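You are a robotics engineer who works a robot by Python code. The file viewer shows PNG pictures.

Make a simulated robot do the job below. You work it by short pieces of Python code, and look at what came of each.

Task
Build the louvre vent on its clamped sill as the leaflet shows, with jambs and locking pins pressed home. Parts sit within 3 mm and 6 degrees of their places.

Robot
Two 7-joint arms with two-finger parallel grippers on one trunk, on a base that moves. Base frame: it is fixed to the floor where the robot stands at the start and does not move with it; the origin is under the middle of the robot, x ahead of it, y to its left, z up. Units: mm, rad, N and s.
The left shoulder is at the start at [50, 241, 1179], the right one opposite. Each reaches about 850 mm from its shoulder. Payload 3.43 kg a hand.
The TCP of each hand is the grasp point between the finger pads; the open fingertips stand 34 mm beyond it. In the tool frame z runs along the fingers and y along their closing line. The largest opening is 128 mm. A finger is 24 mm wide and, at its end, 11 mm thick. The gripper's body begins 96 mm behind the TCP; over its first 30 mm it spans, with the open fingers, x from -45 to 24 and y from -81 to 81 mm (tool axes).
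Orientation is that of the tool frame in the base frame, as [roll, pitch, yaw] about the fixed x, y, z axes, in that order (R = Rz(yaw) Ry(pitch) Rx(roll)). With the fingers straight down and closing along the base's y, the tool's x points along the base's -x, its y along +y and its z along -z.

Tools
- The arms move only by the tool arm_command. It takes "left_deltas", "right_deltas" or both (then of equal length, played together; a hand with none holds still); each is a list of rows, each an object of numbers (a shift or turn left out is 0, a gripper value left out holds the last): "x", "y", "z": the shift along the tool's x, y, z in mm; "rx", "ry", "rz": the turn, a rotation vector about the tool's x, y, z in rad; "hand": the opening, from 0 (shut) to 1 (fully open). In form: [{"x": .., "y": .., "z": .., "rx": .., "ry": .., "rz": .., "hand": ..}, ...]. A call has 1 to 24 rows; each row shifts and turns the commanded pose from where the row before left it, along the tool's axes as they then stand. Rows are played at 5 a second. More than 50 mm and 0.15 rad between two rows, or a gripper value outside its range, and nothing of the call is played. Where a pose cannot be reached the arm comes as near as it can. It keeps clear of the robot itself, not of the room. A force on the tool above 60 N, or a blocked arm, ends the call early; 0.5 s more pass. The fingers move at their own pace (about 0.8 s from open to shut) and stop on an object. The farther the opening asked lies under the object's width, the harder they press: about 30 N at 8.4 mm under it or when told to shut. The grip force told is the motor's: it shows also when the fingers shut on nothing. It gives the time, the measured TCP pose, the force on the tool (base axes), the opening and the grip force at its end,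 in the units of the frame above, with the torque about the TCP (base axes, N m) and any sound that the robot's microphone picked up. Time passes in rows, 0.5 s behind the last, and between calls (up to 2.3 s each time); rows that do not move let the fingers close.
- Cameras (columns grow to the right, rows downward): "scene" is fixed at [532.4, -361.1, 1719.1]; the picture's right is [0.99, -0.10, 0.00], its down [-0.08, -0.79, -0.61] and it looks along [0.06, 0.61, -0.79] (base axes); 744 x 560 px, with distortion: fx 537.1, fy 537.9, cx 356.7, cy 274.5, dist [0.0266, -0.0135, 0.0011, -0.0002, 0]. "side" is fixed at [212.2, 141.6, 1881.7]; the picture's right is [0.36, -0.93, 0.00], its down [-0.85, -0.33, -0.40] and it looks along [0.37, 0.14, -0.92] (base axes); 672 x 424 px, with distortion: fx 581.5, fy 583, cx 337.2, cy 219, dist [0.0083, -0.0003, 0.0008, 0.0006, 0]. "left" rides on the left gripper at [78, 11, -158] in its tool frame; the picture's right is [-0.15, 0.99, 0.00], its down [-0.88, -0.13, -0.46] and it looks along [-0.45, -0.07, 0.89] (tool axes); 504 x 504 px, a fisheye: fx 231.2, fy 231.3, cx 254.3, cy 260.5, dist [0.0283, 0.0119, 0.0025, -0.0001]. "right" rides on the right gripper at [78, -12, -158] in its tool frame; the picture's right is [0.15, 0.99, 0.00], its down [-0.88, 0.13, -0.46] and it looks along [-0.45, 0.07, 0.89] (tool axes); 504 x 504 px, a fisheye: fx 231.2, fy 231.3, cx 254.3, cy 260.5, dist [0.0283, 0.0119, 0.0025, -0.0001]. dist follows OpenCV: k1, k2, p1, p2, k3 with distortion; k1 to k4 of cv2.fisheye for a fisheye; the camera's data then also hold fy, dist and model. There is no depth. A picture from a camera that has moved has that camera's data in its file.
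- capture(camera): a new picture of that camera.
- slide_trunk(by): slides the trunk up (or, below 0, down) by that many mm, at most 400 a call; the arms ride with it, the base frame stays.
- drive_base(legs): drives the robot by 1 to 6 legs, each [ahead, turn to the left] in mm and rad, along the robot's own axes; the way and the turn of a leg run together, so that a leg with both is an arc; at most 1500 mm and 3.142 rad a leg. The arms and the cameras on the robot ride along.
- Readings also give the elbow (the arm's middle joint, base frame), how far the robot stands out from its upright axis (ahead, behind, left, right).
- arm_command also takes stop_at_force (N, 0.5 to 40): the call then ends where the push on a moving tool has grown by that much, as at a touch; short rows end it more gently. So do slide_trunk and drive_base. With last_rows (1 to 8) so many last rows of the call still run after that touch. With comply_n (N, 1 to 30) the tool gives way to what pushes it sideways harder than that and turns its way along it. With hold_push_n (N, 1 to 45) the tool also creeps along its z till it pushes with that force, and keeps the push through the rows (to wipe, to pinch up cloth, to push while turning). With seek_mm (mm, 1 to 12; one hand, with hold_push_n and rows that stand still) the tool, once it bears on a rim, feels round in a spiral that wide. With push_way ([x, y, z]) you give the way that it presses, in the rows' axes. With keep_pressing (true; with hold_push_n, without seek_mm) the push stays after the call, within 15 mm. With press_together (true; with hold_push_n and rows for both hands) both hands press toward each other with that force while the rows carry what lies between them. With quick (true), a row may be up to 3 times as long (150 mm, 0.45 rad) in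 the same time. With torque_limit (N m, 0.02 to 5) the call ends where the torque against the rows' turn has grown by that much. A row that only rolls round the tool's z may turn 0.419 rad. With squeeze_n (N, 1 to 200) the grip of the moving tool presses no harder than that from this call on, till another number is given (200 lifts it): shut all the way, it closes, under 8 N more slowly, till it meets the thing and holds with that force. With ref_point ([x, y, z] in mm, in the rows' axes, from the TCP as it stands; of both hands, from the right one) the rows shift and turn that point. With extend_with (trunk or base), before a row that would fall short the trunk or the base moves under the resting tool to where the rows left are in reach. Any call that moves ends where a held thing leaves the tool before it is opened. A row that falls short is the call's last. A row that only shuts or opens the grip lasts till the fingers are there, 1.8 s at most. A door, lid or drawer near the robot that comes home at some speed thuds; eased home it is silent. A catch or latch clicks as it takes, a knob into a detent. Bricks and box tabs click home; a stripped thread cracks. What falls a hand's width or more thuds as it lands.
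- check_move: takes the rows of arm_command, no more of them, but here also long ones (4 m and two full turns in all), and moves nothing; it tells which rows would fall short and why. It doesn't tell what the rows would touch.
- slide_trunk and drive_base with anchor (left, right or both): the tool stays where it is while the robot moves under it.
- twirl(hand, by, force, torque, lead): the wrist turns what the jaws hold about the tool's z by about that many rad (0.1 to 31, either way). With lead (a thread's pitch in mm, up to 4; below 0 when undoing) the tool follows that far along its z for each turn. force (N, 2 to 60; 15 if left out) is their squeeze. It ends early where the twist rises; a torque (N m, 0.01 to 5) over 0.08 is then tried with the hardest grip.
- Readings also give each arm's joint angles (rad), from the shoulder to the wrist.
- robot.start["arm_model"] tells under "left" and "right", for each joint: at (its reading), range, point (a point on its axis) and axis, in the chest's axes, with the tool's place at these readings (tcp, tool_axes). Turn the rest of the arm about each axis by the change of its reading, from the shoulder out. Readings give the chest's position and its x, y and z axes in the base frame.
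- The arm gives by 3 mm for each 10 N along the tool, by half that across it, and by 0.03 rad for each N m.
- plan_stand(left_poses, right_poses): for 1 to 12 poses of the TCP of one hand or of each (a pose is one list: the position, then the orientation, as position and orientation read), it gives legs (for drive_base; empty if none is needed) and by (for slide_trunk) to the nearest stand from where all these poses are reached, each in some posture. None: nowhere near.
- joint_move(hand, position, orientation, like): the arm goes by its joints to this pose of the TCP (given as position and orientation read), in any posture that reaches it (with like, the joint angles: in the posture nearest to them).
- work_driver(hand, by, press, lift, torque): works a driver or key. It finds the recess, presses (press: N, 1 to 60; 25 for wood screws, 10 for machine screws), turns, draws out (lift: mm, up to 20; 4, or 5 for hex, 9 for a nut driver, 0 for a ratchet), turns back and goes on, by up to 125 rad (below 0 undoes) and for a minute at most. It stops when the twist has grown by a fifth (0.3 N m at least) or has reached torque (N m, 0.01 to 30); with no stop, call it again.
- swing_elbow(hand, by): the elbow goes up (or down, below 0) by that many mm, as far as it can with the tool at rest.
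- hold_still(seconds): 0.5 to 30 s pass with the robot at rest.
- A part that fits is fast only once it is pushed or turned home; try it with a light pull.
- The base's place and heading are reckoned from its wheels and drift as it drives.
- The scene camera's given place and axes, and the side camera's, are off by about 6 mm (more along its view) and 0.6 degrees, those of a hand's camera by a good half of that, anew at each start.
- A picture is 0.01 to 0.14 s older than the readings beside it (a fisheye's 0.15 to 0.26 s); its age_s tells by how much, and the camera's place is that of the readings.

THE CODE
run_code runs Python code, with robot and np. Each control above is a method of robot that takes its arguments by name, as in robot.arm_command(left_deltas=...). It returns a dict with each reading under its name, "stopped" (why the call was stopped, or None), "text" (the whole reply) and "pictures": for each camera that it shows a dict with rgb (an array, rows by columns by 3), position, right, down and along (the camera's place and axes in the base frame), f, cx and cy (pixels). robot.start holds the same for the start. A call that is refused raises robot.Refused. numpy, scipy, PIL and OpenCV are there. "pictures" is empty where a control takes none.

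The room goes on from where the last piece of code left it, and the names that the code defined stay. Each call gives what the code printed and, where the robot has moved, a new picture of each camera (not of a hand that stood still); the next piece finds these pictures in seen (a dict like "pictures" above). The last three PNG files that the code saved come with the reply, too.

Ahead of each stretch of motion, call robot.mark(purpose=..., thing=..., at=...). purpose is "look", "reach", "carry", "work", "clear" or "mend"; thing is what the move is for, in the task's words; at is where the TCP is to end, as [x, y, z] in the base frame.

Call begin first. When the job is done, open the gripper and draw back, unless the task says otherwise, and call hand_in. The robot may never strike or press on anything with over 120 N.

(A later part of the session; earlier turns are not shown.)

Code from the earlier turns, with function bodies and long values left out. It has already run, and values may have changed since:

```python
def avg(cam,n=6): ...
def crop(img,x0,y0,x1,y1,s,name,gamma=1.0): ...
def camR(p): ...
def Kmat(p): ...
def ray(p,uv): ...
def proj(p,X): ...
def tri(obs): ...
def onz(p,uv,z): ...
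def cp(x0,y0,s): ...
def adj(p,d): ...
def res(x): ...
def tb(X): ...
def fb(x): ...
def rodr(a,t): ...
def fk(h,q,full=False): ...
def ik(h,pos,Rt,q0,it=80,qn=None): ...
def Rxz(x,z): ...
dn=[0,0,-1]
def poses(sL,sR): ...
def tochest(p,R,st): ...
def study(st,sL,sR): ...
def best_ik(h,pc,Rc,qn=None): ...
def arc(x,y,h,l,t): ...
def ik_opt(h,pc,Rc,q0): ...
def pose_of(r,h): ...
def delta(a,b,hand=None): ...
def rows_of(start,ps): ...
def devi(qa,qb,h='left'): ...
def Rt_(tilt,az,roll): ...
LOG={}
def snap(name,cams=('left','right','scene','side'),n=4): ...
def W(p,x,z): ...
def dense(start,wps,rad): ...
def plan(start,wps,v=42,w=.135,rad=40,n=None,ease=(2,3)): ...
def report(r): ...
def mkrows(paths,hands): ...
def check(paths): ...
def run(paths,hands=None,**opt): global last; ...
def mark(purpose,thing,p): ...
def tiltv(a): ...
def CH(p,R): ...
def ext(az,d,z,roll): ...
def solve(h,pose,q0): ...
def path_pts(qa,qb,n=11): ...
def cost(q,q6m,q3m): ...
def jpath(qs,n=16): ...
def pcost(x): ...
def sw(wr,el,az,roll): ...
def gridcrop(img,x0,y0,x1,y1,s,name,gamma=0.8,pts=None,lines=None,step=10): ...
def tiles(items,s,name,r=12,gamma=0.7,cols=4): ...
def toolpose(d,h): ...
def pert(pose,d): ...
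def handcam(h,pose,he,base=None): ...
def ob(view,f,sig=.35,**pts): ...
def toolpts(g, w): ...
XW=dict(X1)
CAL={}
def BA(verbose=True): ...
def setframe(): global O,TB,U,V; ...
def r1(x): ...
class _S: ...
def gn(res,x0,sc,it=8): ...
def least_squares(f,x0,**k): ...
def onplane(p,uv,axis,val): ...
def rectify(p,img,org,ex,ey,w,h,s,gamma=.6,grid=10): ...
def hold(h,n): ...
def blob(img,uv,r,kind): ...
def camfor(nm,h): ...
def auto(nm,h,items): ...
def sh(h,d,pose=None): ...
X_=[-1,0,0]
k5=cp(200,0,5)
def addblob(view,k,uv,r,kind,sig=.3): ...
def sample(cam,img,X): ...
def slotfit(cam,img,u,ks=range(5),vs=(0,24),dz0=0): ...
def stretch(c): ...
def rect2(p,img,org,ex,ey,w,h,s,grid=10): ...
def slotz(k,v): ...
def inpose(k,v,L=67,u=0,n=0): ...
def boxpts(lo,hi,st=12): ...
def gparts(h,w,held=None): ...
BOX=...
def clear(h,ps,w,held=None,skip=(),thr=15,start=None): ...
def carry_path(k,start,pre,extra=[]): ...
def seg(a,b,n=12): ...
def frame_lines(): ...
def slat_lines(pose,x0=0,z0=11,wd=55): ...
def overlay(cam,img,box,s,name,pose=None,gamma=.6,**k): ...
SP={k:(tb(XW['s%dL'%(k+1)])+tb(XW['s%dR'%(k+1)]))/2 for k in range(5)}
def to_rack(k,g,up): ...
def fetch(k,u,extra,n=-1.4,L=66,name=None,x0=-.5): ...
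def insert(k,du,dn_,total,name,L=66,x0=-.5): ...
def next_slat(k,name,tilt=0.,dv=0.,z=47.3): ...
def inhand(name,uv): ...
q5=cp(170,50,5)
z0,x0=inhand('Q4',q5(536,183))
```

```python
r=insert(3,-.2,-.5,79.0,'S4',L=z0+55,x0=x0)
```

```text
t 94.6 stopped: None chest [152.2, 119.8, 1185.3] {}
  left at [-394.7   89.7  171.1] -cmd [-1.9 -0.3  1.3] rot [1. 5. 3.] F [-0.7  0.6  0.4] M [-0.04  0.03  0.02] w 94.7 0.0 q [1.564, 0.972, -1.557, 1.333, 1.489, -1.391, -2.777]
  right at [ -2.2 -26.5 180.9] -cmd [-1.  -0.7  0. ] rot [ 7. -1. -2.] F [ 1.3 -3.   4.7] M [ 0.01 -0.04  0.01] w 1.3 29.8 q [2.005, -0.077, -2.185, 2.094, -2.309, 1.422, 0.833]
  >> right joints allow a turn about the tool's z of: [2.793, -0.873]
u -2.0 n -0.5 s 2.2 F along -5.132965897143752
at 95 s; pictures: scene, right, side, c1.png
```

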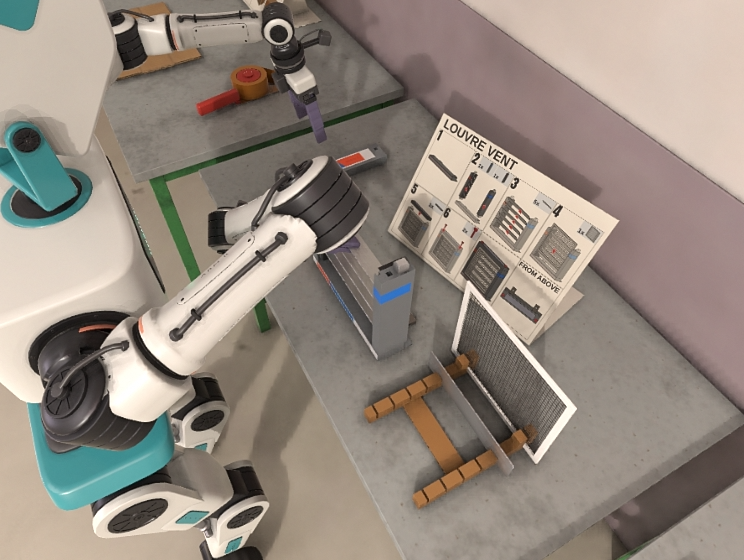

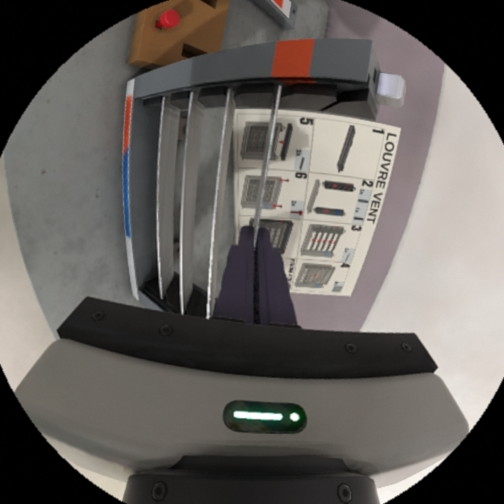

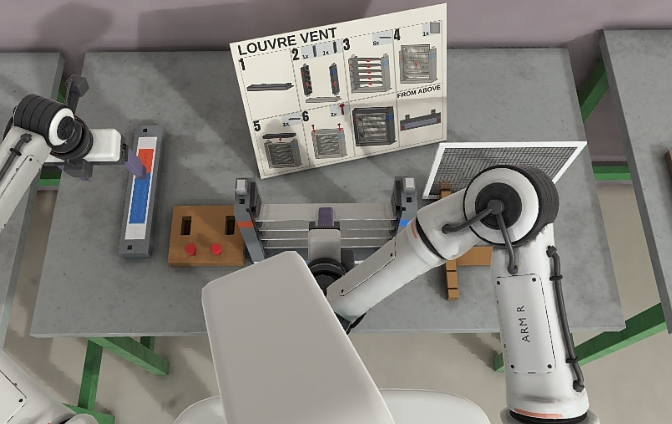

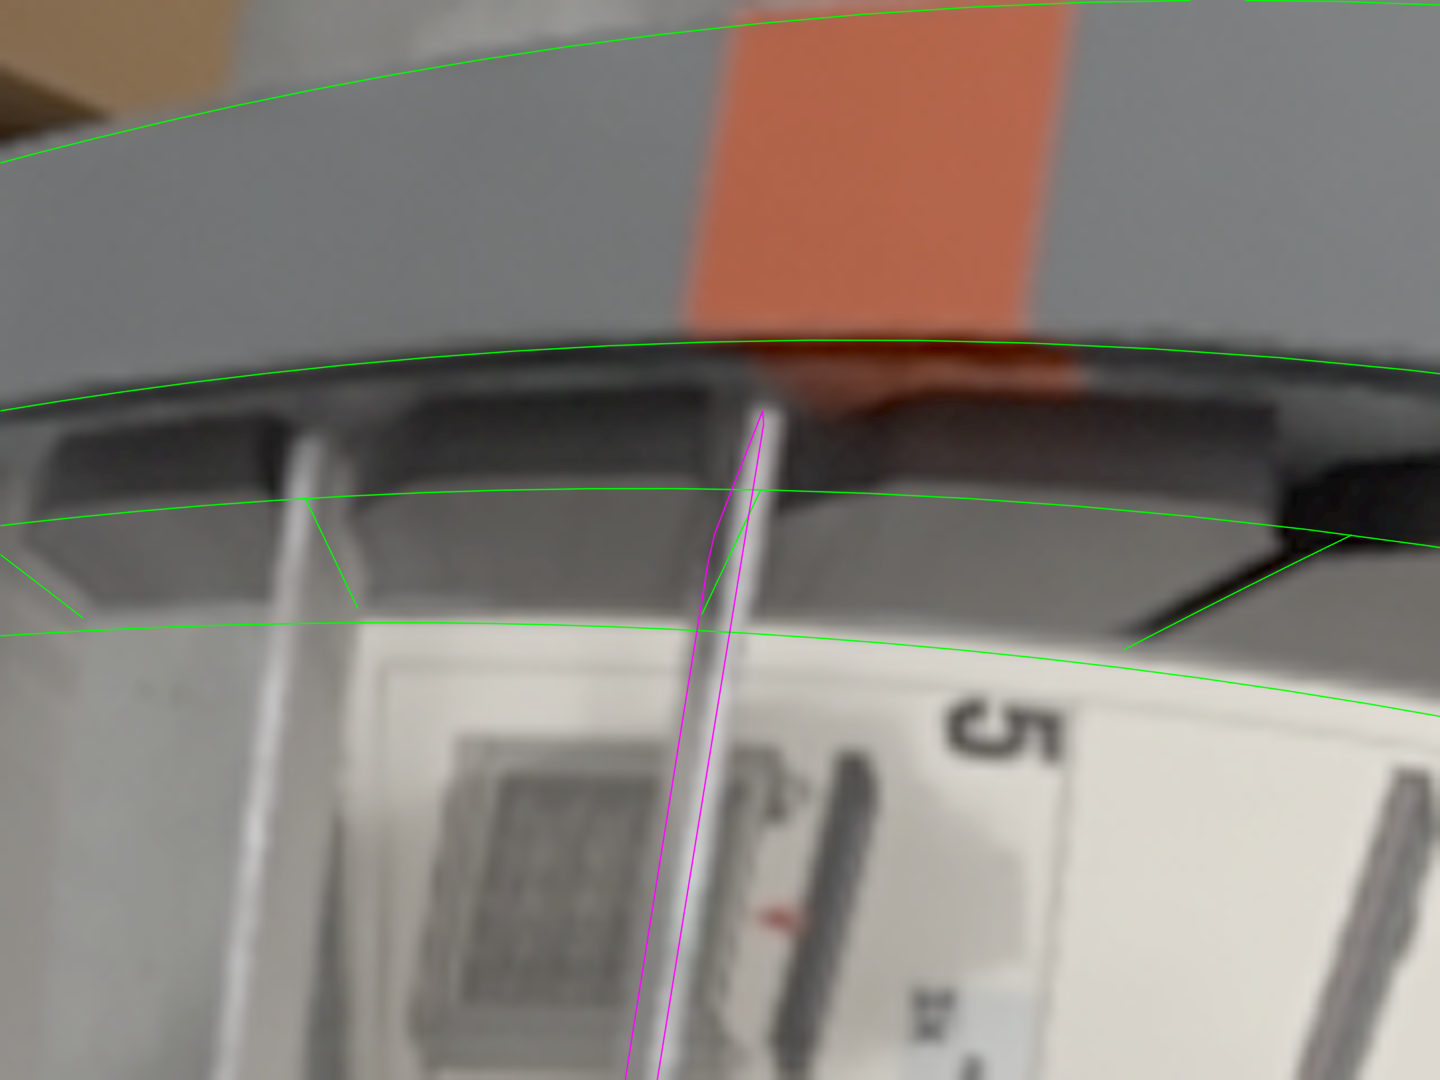

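```python
ob(('Q4','right'),q5,.45,s4L=(536,183),s5L=(795,238),meshBL=(997,343))
ob(('Q3','right'),q5,.45,s3L=(533,172),s4L=(793,228),s5L=(1027,299))
ob(('Q3','right'),q5,.4,rk2a=(280,357),rk2b=(249,468)); ob(('Q4','right'),q5,.4,rk2a=(80,347),rk2b=(53,455)); 
ob(('K','right'),k5,.4,rk0=(264,655)); ob(('Q','right'),q5,.4,rk0=(182,352),s2L=(545,175),s3L=(813,235),s4L=(1043,308)); ob(('L','right'),cp(200,40,5),.4,rk0=(250,425))
BA(False); setframe()
for k in('rk0','rk2a','rk2b','s5L','s5R','meshBL','meshBR','meshTL','meshTR'): print(k,tb(XW[k]),CAL['sd'][k])
zb=tb(XW['rk0'])[2]
for nm,vs in(('Q',(-91,)),('Q3',(-91,-55)),('Q4',(-91,-55,-18.5))):
    c=CAL['cams'][(nm,'right')]
    for v0 in vs:
        dv=np.arange(-8,8.01,.1); X=np.zeros((10,len(dv),3)); X[...,0]=np.linspace(240,252,10)[:,None]; X[...,1]=v0+dv; X[...,2]=zb
        m=sample(c,LOG[nm]['right']['rgb'][...,0].astype(np.float32),X).mean(0); bg=np.median(np.r_[m[:25],m[-25:]]); w=(bg-m)/(bg-m.min())
        print(nm,v0,'centre %.2f fwhm %.2f area %.2f min %.0f bg %.0f'%(v0+(dv*(w>.5)).sum()/(w>.5).sum(),(w>.5).sum()*.1,w.sum()*.1,m.min(),bg))
gridcrop(LOG['Q4']['right']['rgb'],340,80,504,200,9,'c1.png',.8,lines=[proj(CAL['cams'][('Q4','right')],fb(seg((201,v,-19),(201,v,150),30))) for v in (106,110,114)])
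gridcrop(LOG['K']['left']['rgb'],290,230,340,320,14,'c2.png',.8,lines=[proj(CAL['cams'][('K','left')],fb(seg((200,v,214),(460,v,214),30))) for v in (106,110,114)])
gridcrop(LOG['I']['left']['rgb'],295,170,370,290,11,'c3.png',.8,lines=[proj(CAL['cams'][('I','left')],fb(seg((200.5,v,-19),(200.5,v,214),30))) for v in (106,110,114)])
```

```text
O [600.76 302.73 784.19] yaw 21.14073084740504
rk0 [ 235.01 -107.57    0.38] [0.5  0.42 2.92]
rk2a [233.28 -54.89 -10.92] [0.97 0.44 3.86]
rk2b [253.42 -57.92 -10.75] [0.91 0.52 3.95]
s5L [208.06  53.75  36.21] [0.46 0.48 1.01]
s5R [452.75  53.04  35.88] [0.75 0.61 1.  ]
meshBL [201.6  111.07 -17.62] [0.96 0.93 2.06]
meshBR [459.56 111.97 -19.07] [1.23 0.67 1.8 ]
meshTL [200.23 109.83 214.26] [1.05 0.98 1.55]
meshTR [459.28 110.45 214.32] [1.1  0.79 1.51]
Q -91 centre -90.70 fwhm 3.50 area 3.51 min 25 bg 124
Q3 -91 centre -90.80 fwhm 3.50 area 3.50 min 24 bg 138
Q3 -55 centre -54.65 fwhm 3.80 area 3.83 min 46 bg 126
Q4 -91 centre -88.60 fwhm 3.30 area 3.34 min 21 bg 142
Q4 -55 centre -53.15 fwhm 3.60 area 3.57 min 38 bg 139
Q4 -18.5 centre -17.65 fwhm 3.60 area 3.53 min 32 bg 124
at 95 s; pictures: c1.png, c2.png, c3.png
```

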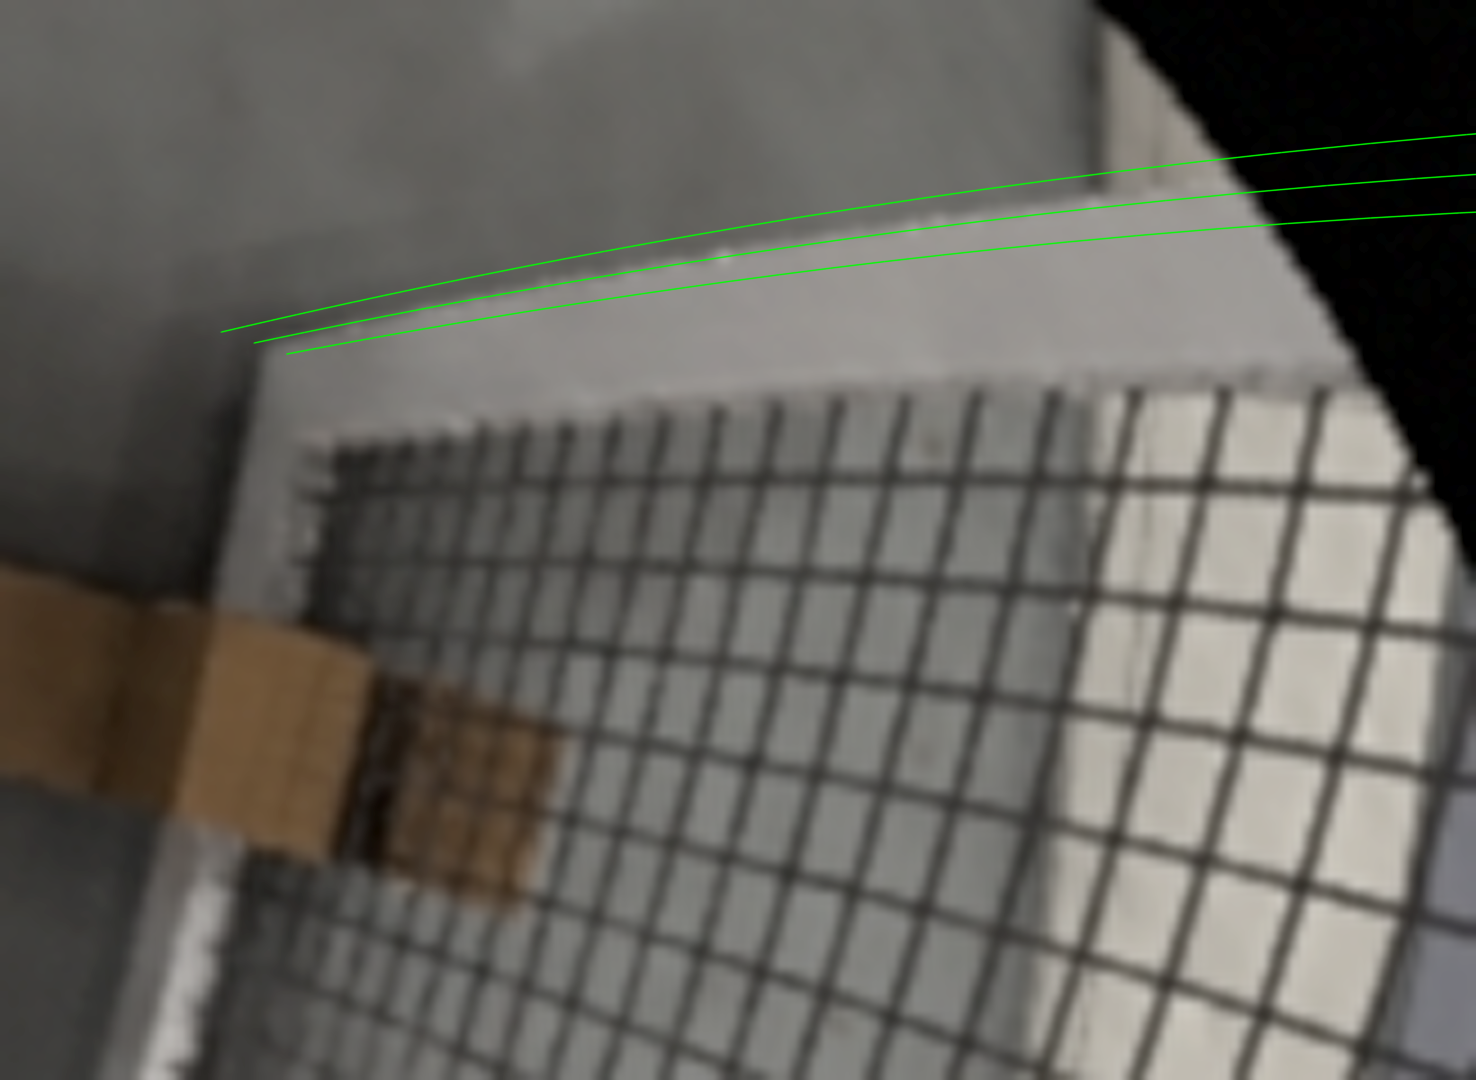

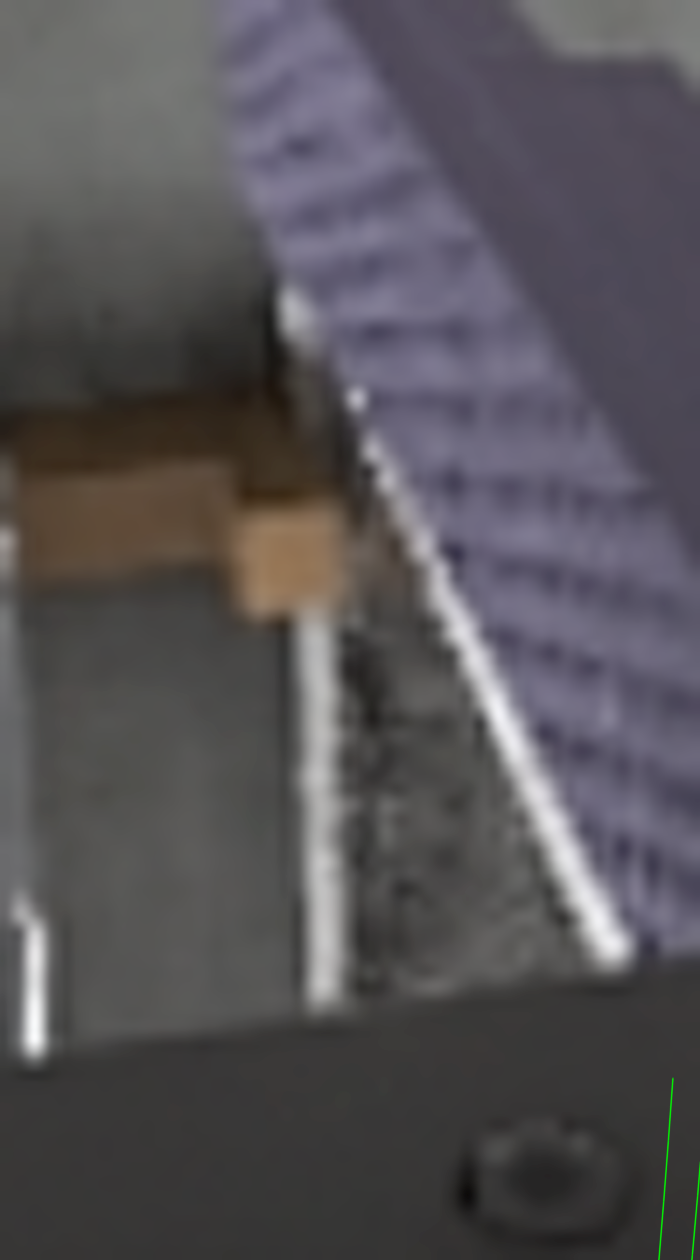

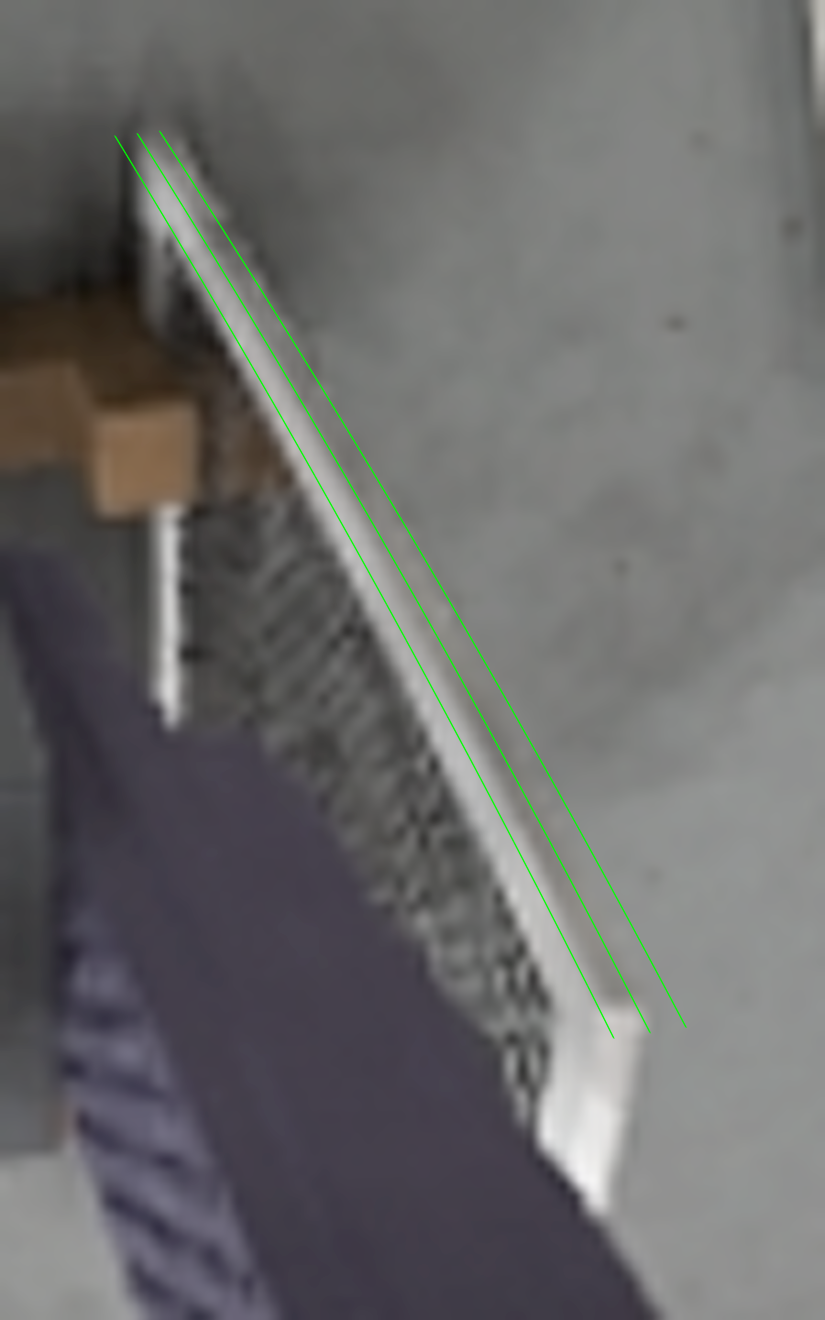

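```python
BOX['mesh']=((199,107,-20),(461,114,215))
SP[4]=(tb(XW['s5L'])+tb(XW['s5R']))/2
next_slat(4,'Q5',tilt=.087,dv=-5.8,z=48)
gridcrop(LOG['Q5']['side']['rgb'],410,110,600,290,7,'c3.png',.8)
print(tb(toolpose(LOG['Q5'],'right')[0]))
```

```text
18 [(-1, -36, 188), (-1, -58, 203), (14, -81, 217), (37, -87, 217), (61, -93, 217), (89, -98, 214), (123, -102, 205), (161, -105, 193), (198, -104, 179), (232, -92, 164), (261, -70, 148), (288, -47, 132), (311, -18, 120), (324, 19, 113), (330, 42, 95), (330, 45, 72), (330, 46, 56), (330, 47, 48)]
near: {('body', 'mesh'): (5.7, 17), ('fing', 'slat5'): (3.0, 16), ('fing', 'rack'): (11.3, 17)}
check: every row is in reach
t 95.8 stopped: None chest [152.7, 120.1, 1185.2] {}
  left at [-394.8   90.1  170.6] -cmd [-2.   0.1  1. ] rot [1. 5. 3.] F [ 0.1 -0.6 -0.5] M [-0.01  0.01  0.02] w 94.7 0.0 q [1.564, 0.972, -1.555, 1.333, 1.491, -1.393, -2.777]
  right at [ -1.9 -26.4 180.7] -cmd [-0.9 -0.9  0. ] rot [ 5. -1. -2.] F [-0.5  0.7  0.1] M [0.01 0.02 0.03] w 19.3 0.1 q [2.007, -0.077, -2.183, 2.096, -2.307, 1.424, 0.833]
  >> right joints allow a turn about the tool's z of: [2.793, -0.873]
t 99.8 stopped: None chest [153.7, 120.0, 1178.3] {}
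  left at [-394.9   90.3  170.4] -cmd [-2.1  0.4  0.8] rot [1. 5. 3.] F [-0.2 -0.2 -0.4] M [ 0.01 -0.03  0.01] w 94.7 0.0 q [1.564, 0.97, -1.538, 1.332, 1.485, -1.41, -2.779]
  right at [328.9  47.3  46.8] -cmd [-1.5  0.5 -1.1] rot [ 1. -0. -2.] F [-0.2  0.2  0.1] M [ 0.    0.   -0.01] w 19.3 0.1 q [1.691, 0.826, -2.124, 1.468, -1.485, 1.051, -0.949]
  >> right joints allow a turn about the tool's z of: [4.014, -1.92]
[329.01  47.82  47.71]
at 100 s; pictures: scene, right, side, c1.png, c2.png, c3.png
```

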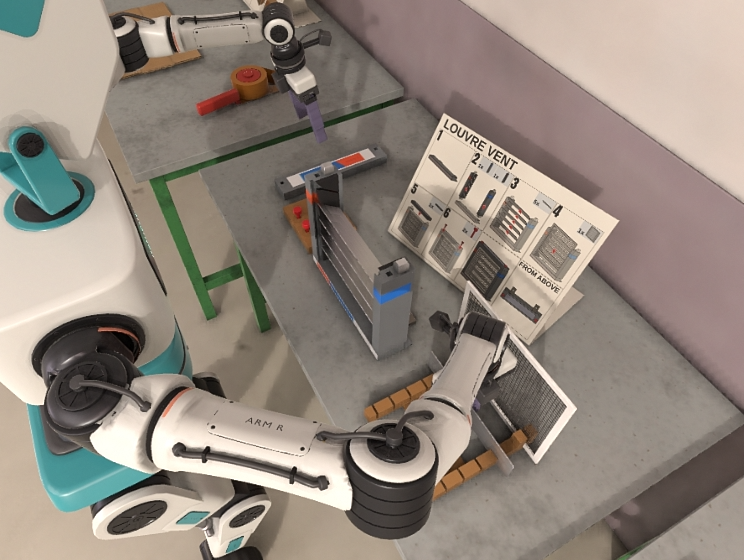

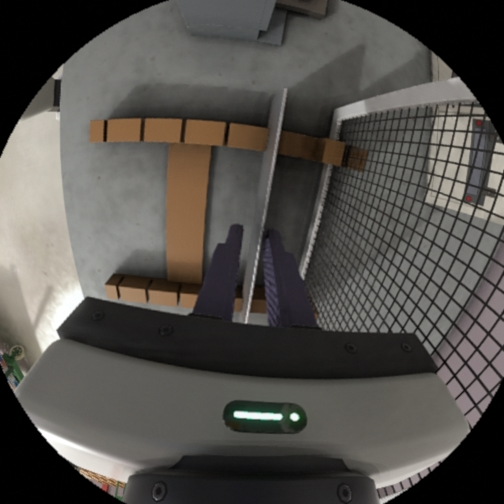

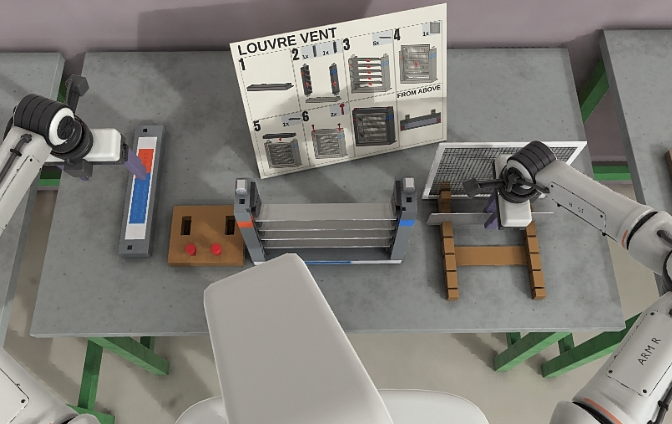

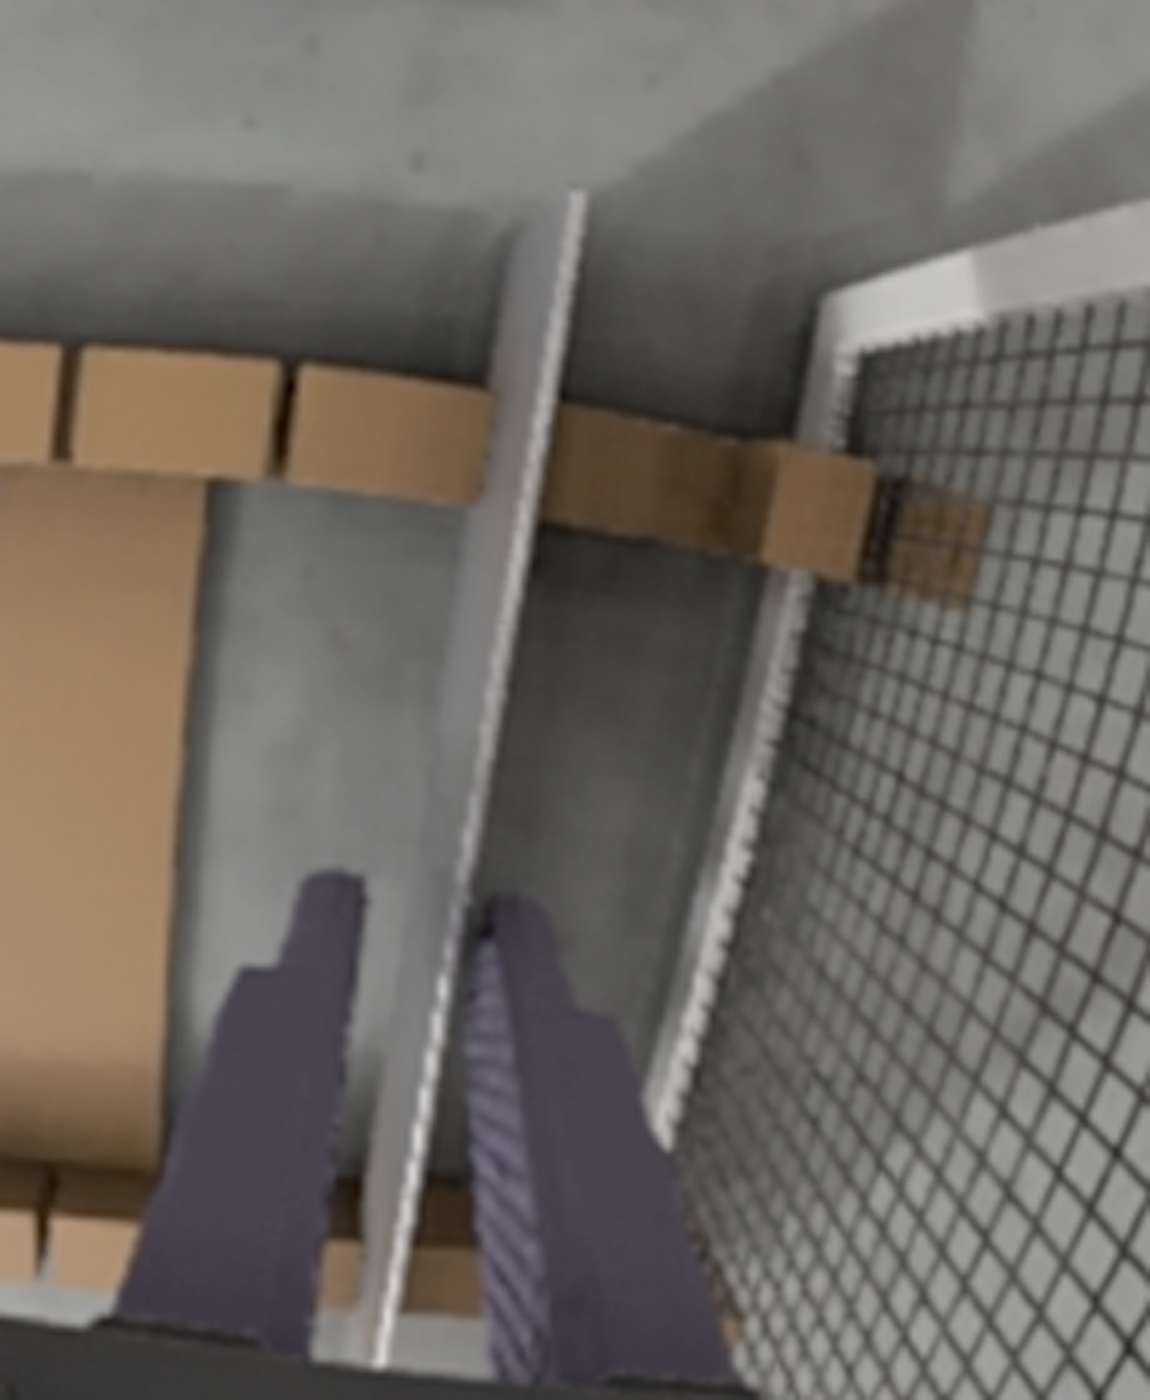

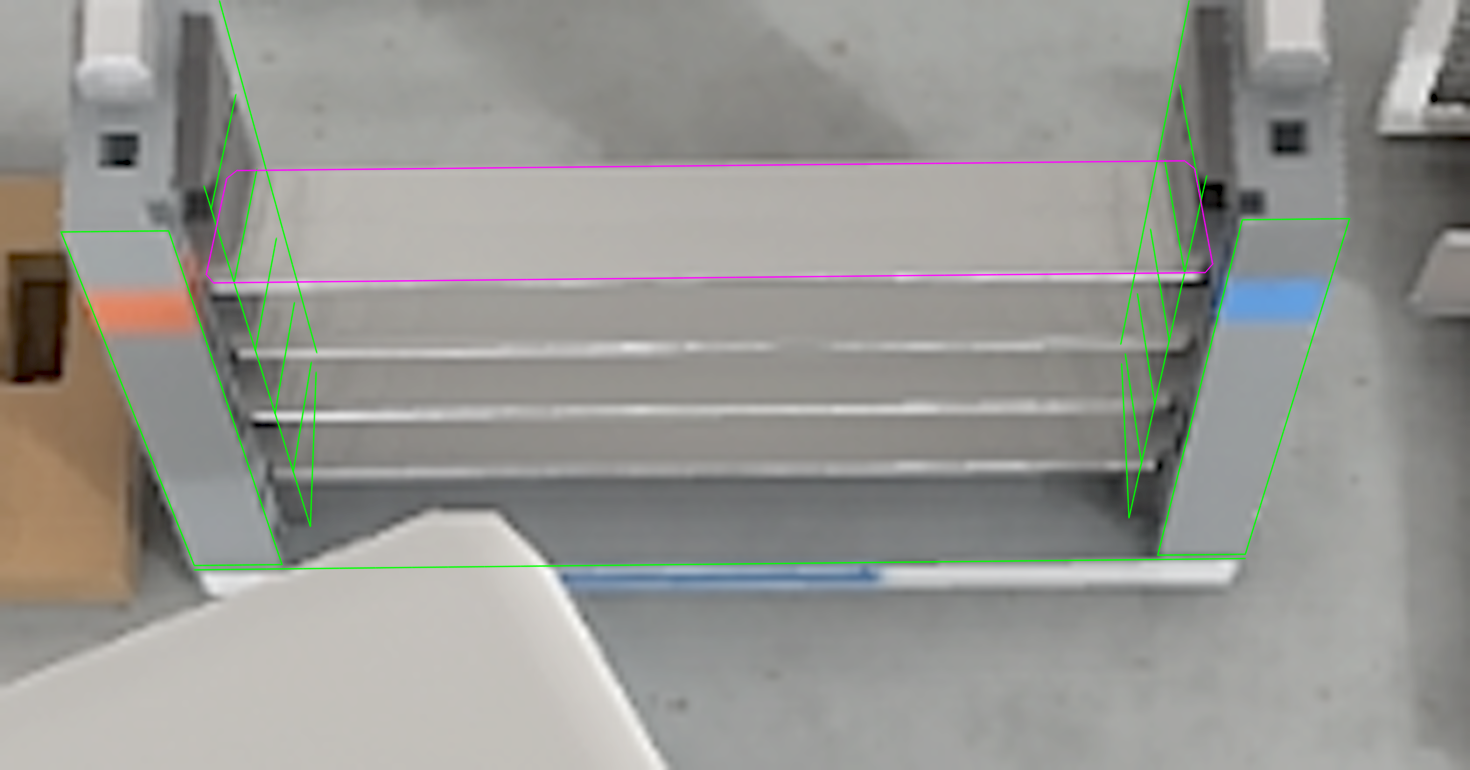

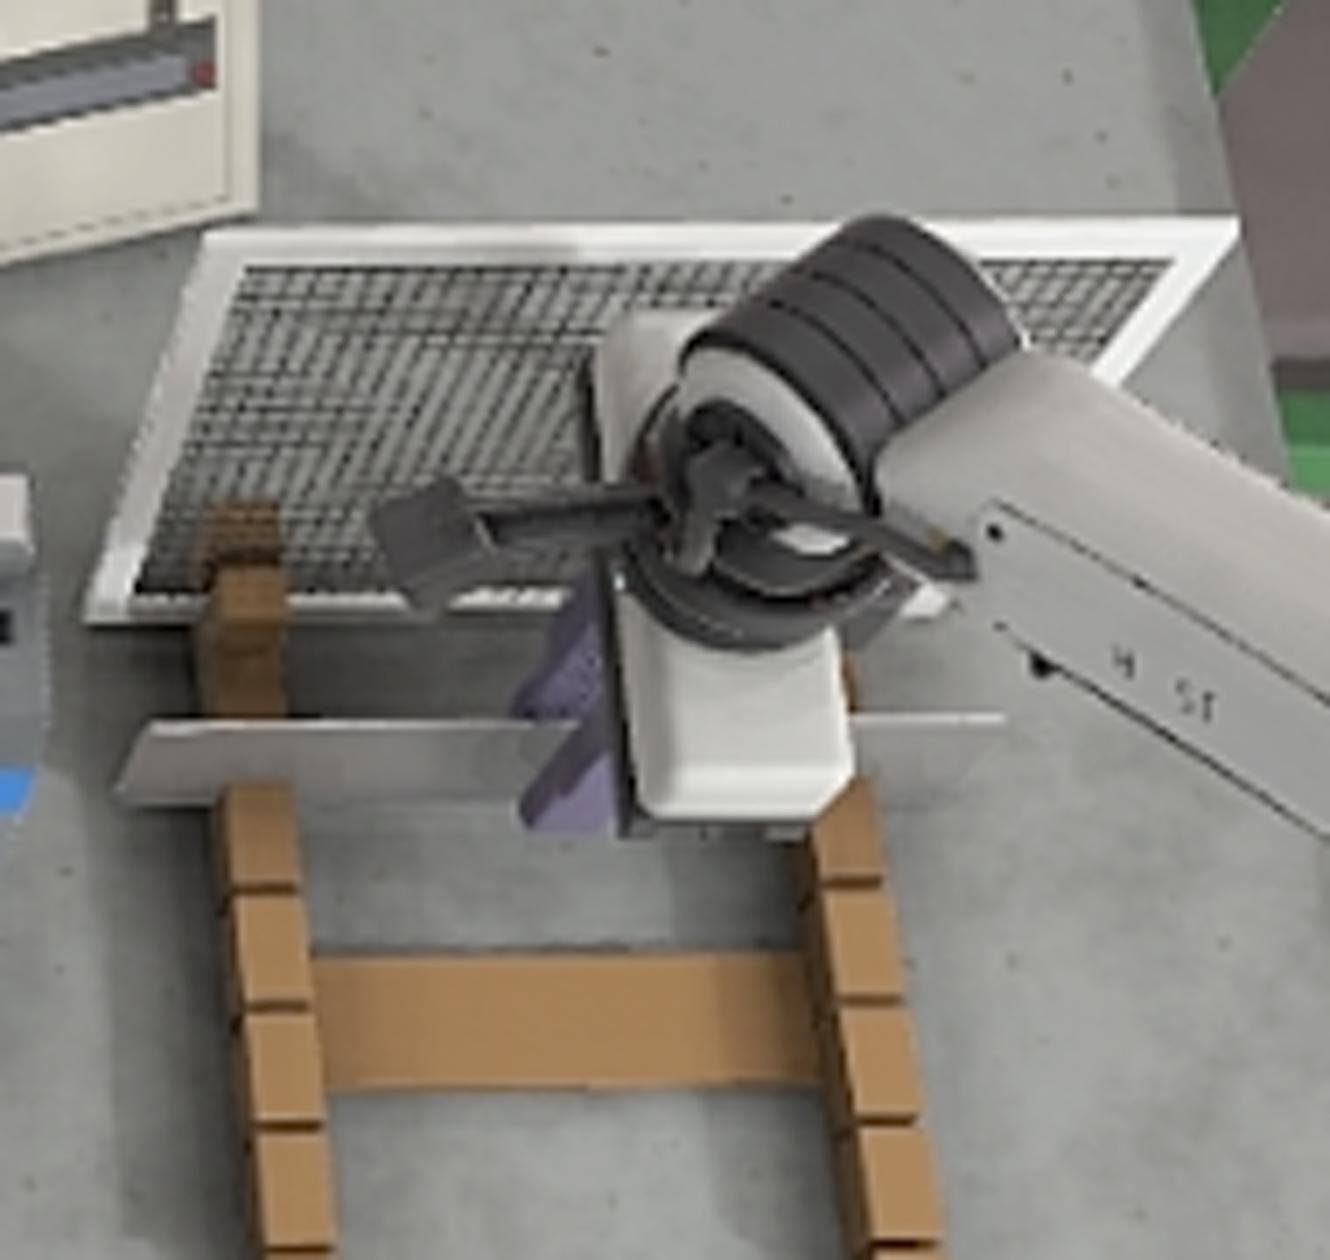

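```python
z0,x0=inhand('Q5',q5(578,189))
zt=np.array(tiltv(.087))
fetch(4,x0+.3,[sh('right',-50*zt),W((315,-60,145),X_,tiltv(.03))],n=-.8,L=z0+55,name='R5',x0=x0)
```

```text
z0 11.9 x0 -1.0 y 4.0
19 [(330, 46, 55), (330, 45, 70), (330, 40, 91), (327, 18, 109), (322, -15, 124), (313, -47, 140), (289, -70, 155), (257, -84, 167), (225, -96, 180), (192, -103, 196), (161, -105, 214), (130, -103, 234), (99, -102, 253), (71, -102, 265), (47, -103, 273), (24, -105, 278), (7, -106, 281), (0, -98, 276), (-1, -90, 270)]
near: {('body', 'mesh'): (6.1, 0), ('held', 'rack'): (0.0, 0), ('held', 'table'): (6.8, 0), ('held', 'jambL'): (5.8, 18), ('held', 'jambR'): (5.8, 18)}
check: every row is in reach
t 100.6 stopped: None chest [153.9, 120.0, 1176.9] {}
  left at [-394.9   90.3  170.6] -cmd [-2.1  0.4  1. ] rot [1. 5. 3.] F [ 0.7  0.2 -0.1] M [0.05 0.   0.04] w 94.7 0.2 q [1.569, 0.97, -1.536, 1.332, 1.487, -1.415, -2.779]
  right at [328.4  48.6  47.7] -cmd [-2.   1.7 -0.2] rot [ 1. -0. -1.] F [-0.  -0.3  0.4] M [-0.05  0.03  0.03] w 1.2 30.0 q [1.719, 0.815, -2.164, 1.466, -1.457, 1.033, -0.956]
  >> right joints allow a turn about the tool's z of: [4.014, -1.92]
t 104.8 stopped: None chest [153.3, 120.0, 1179.9] {}
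  left at [-394.8   90.3  170.3] -cmd [-2.   0.3  0.7] rot [1. 5. 3.] F [-0.   0.8  0.4] M [-0.01 -0.01 -0.02] w 94.7 0.0 q [1.564, 0.97, -1.538, 1.332, 1.485, -1.41, -2.779]
  right at [ -2.7 -88.2 270.4] -cmd [-2.   2.   0.1] rot [-2.  0. -2.] F [ 0.8  1.  -0.8] M [-0.03 -0.01 -0.03] w 1.2 30.5 q [2.279, -0.04, -1.923, 2.267, -1.976, 1.484, 0.805]
  >> right joints allow a turn about the tool's z of: [2.443, -4.014]
u -2.8 n 0.3 s 0.9 rot [-2.07 -1.02 -0.95]
at 105 s; pictures: scene, right, side, c1.png, c2.png
```

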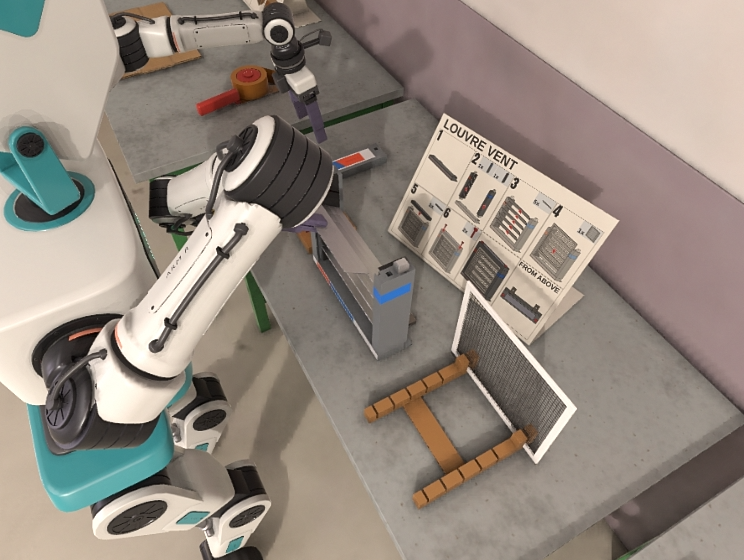

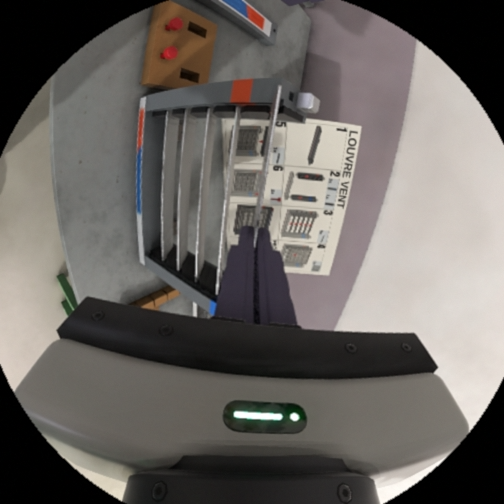

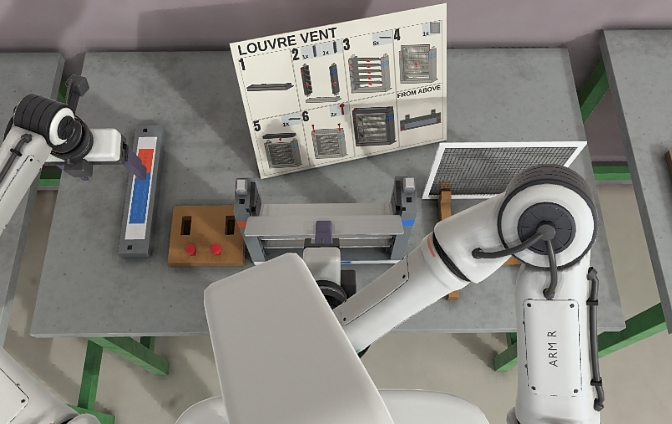

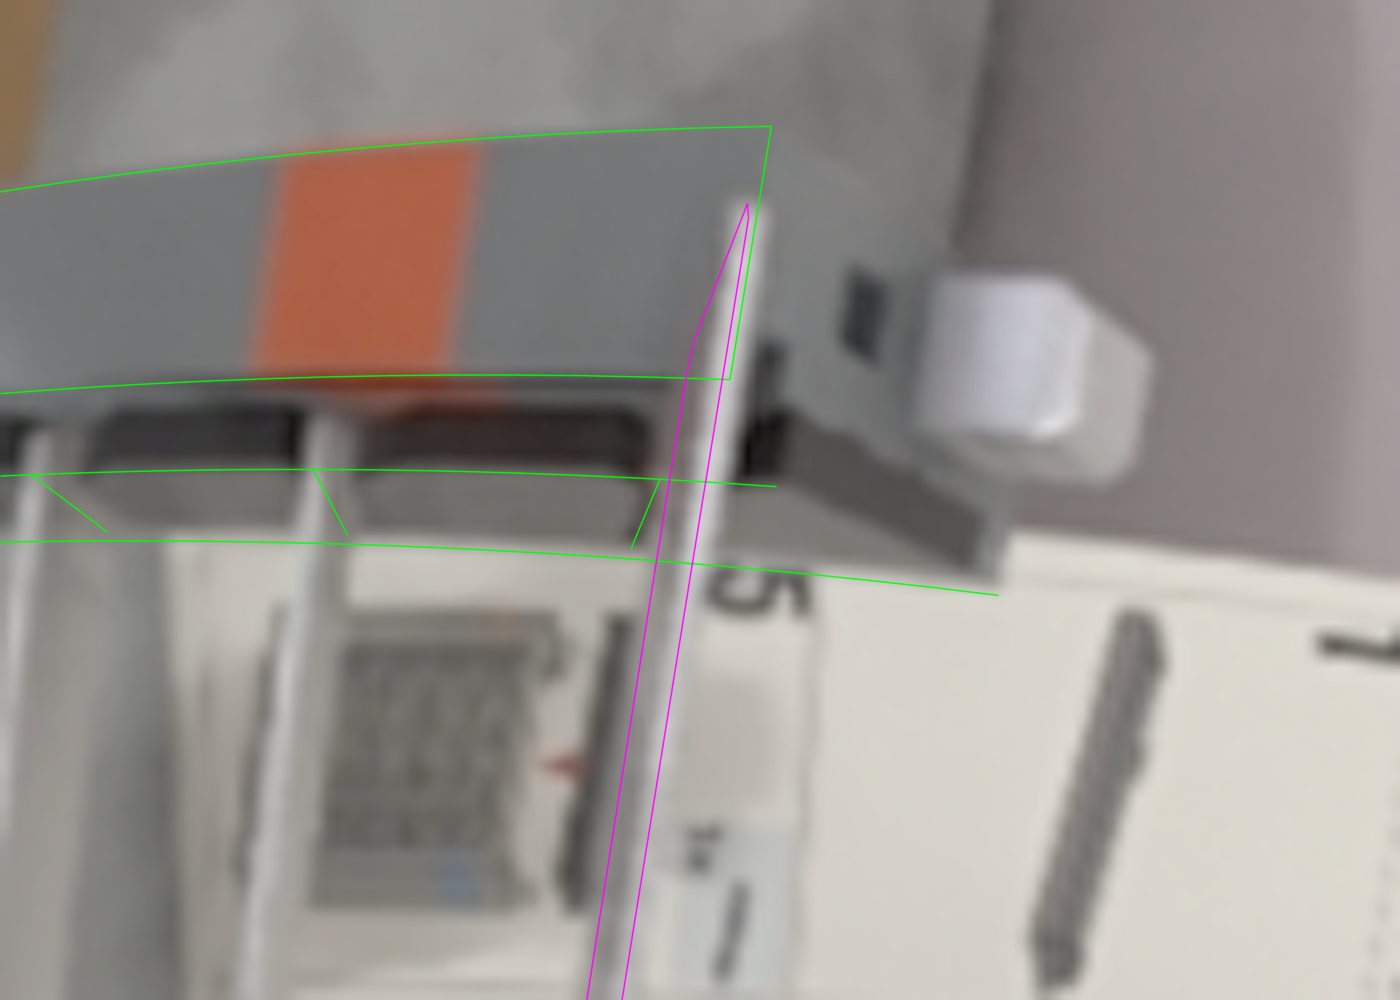

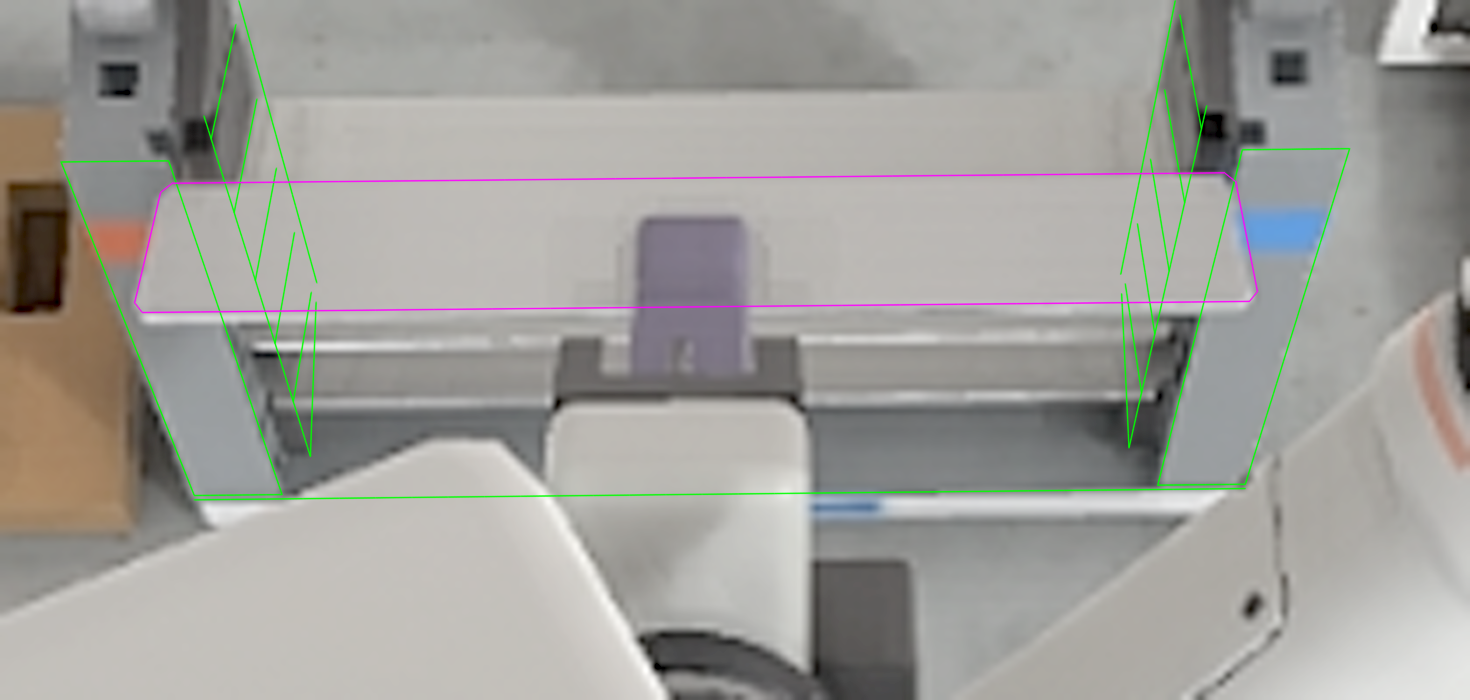

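```python
r=insert(4,1.3,0.,78.5,'S5',L=z0+55,x0=x0)
```

```text
t 109.0 stopped: None chest [153.0, 120.0, 1179.9] {}
  left at [-395.    90.1  170.5] -cmd [-2.2  0.1  0.9] rot [1. 5. 3.] F [-0.1 -0.2 -0.5] M [ 0.02 -0.02  0.  ] w 94.7 0.1 q [1.564, 0.97, -1.538, 1.332, 1.485, -1.41, -2.779]
  right at [ -0.5 -25.2 227.5] -cmd [-1.1  0.7  2.2] rot [-1. -0.  0.] F [ 0.7 -1.9  0.8] M [0.03 0.07 0.04] w 1.2 29.5 q [2.154, -0.023, -2.11, 2.133, -2.176, 1.37, 0.756]
  >> right joints allow a turn about the tool's z of: [2.967, -1.571]
u -0.2 n 1.0 s 1.8 F along -1.9889585271540107
at 109 s; pictures: scene, right, side, c1.png
```

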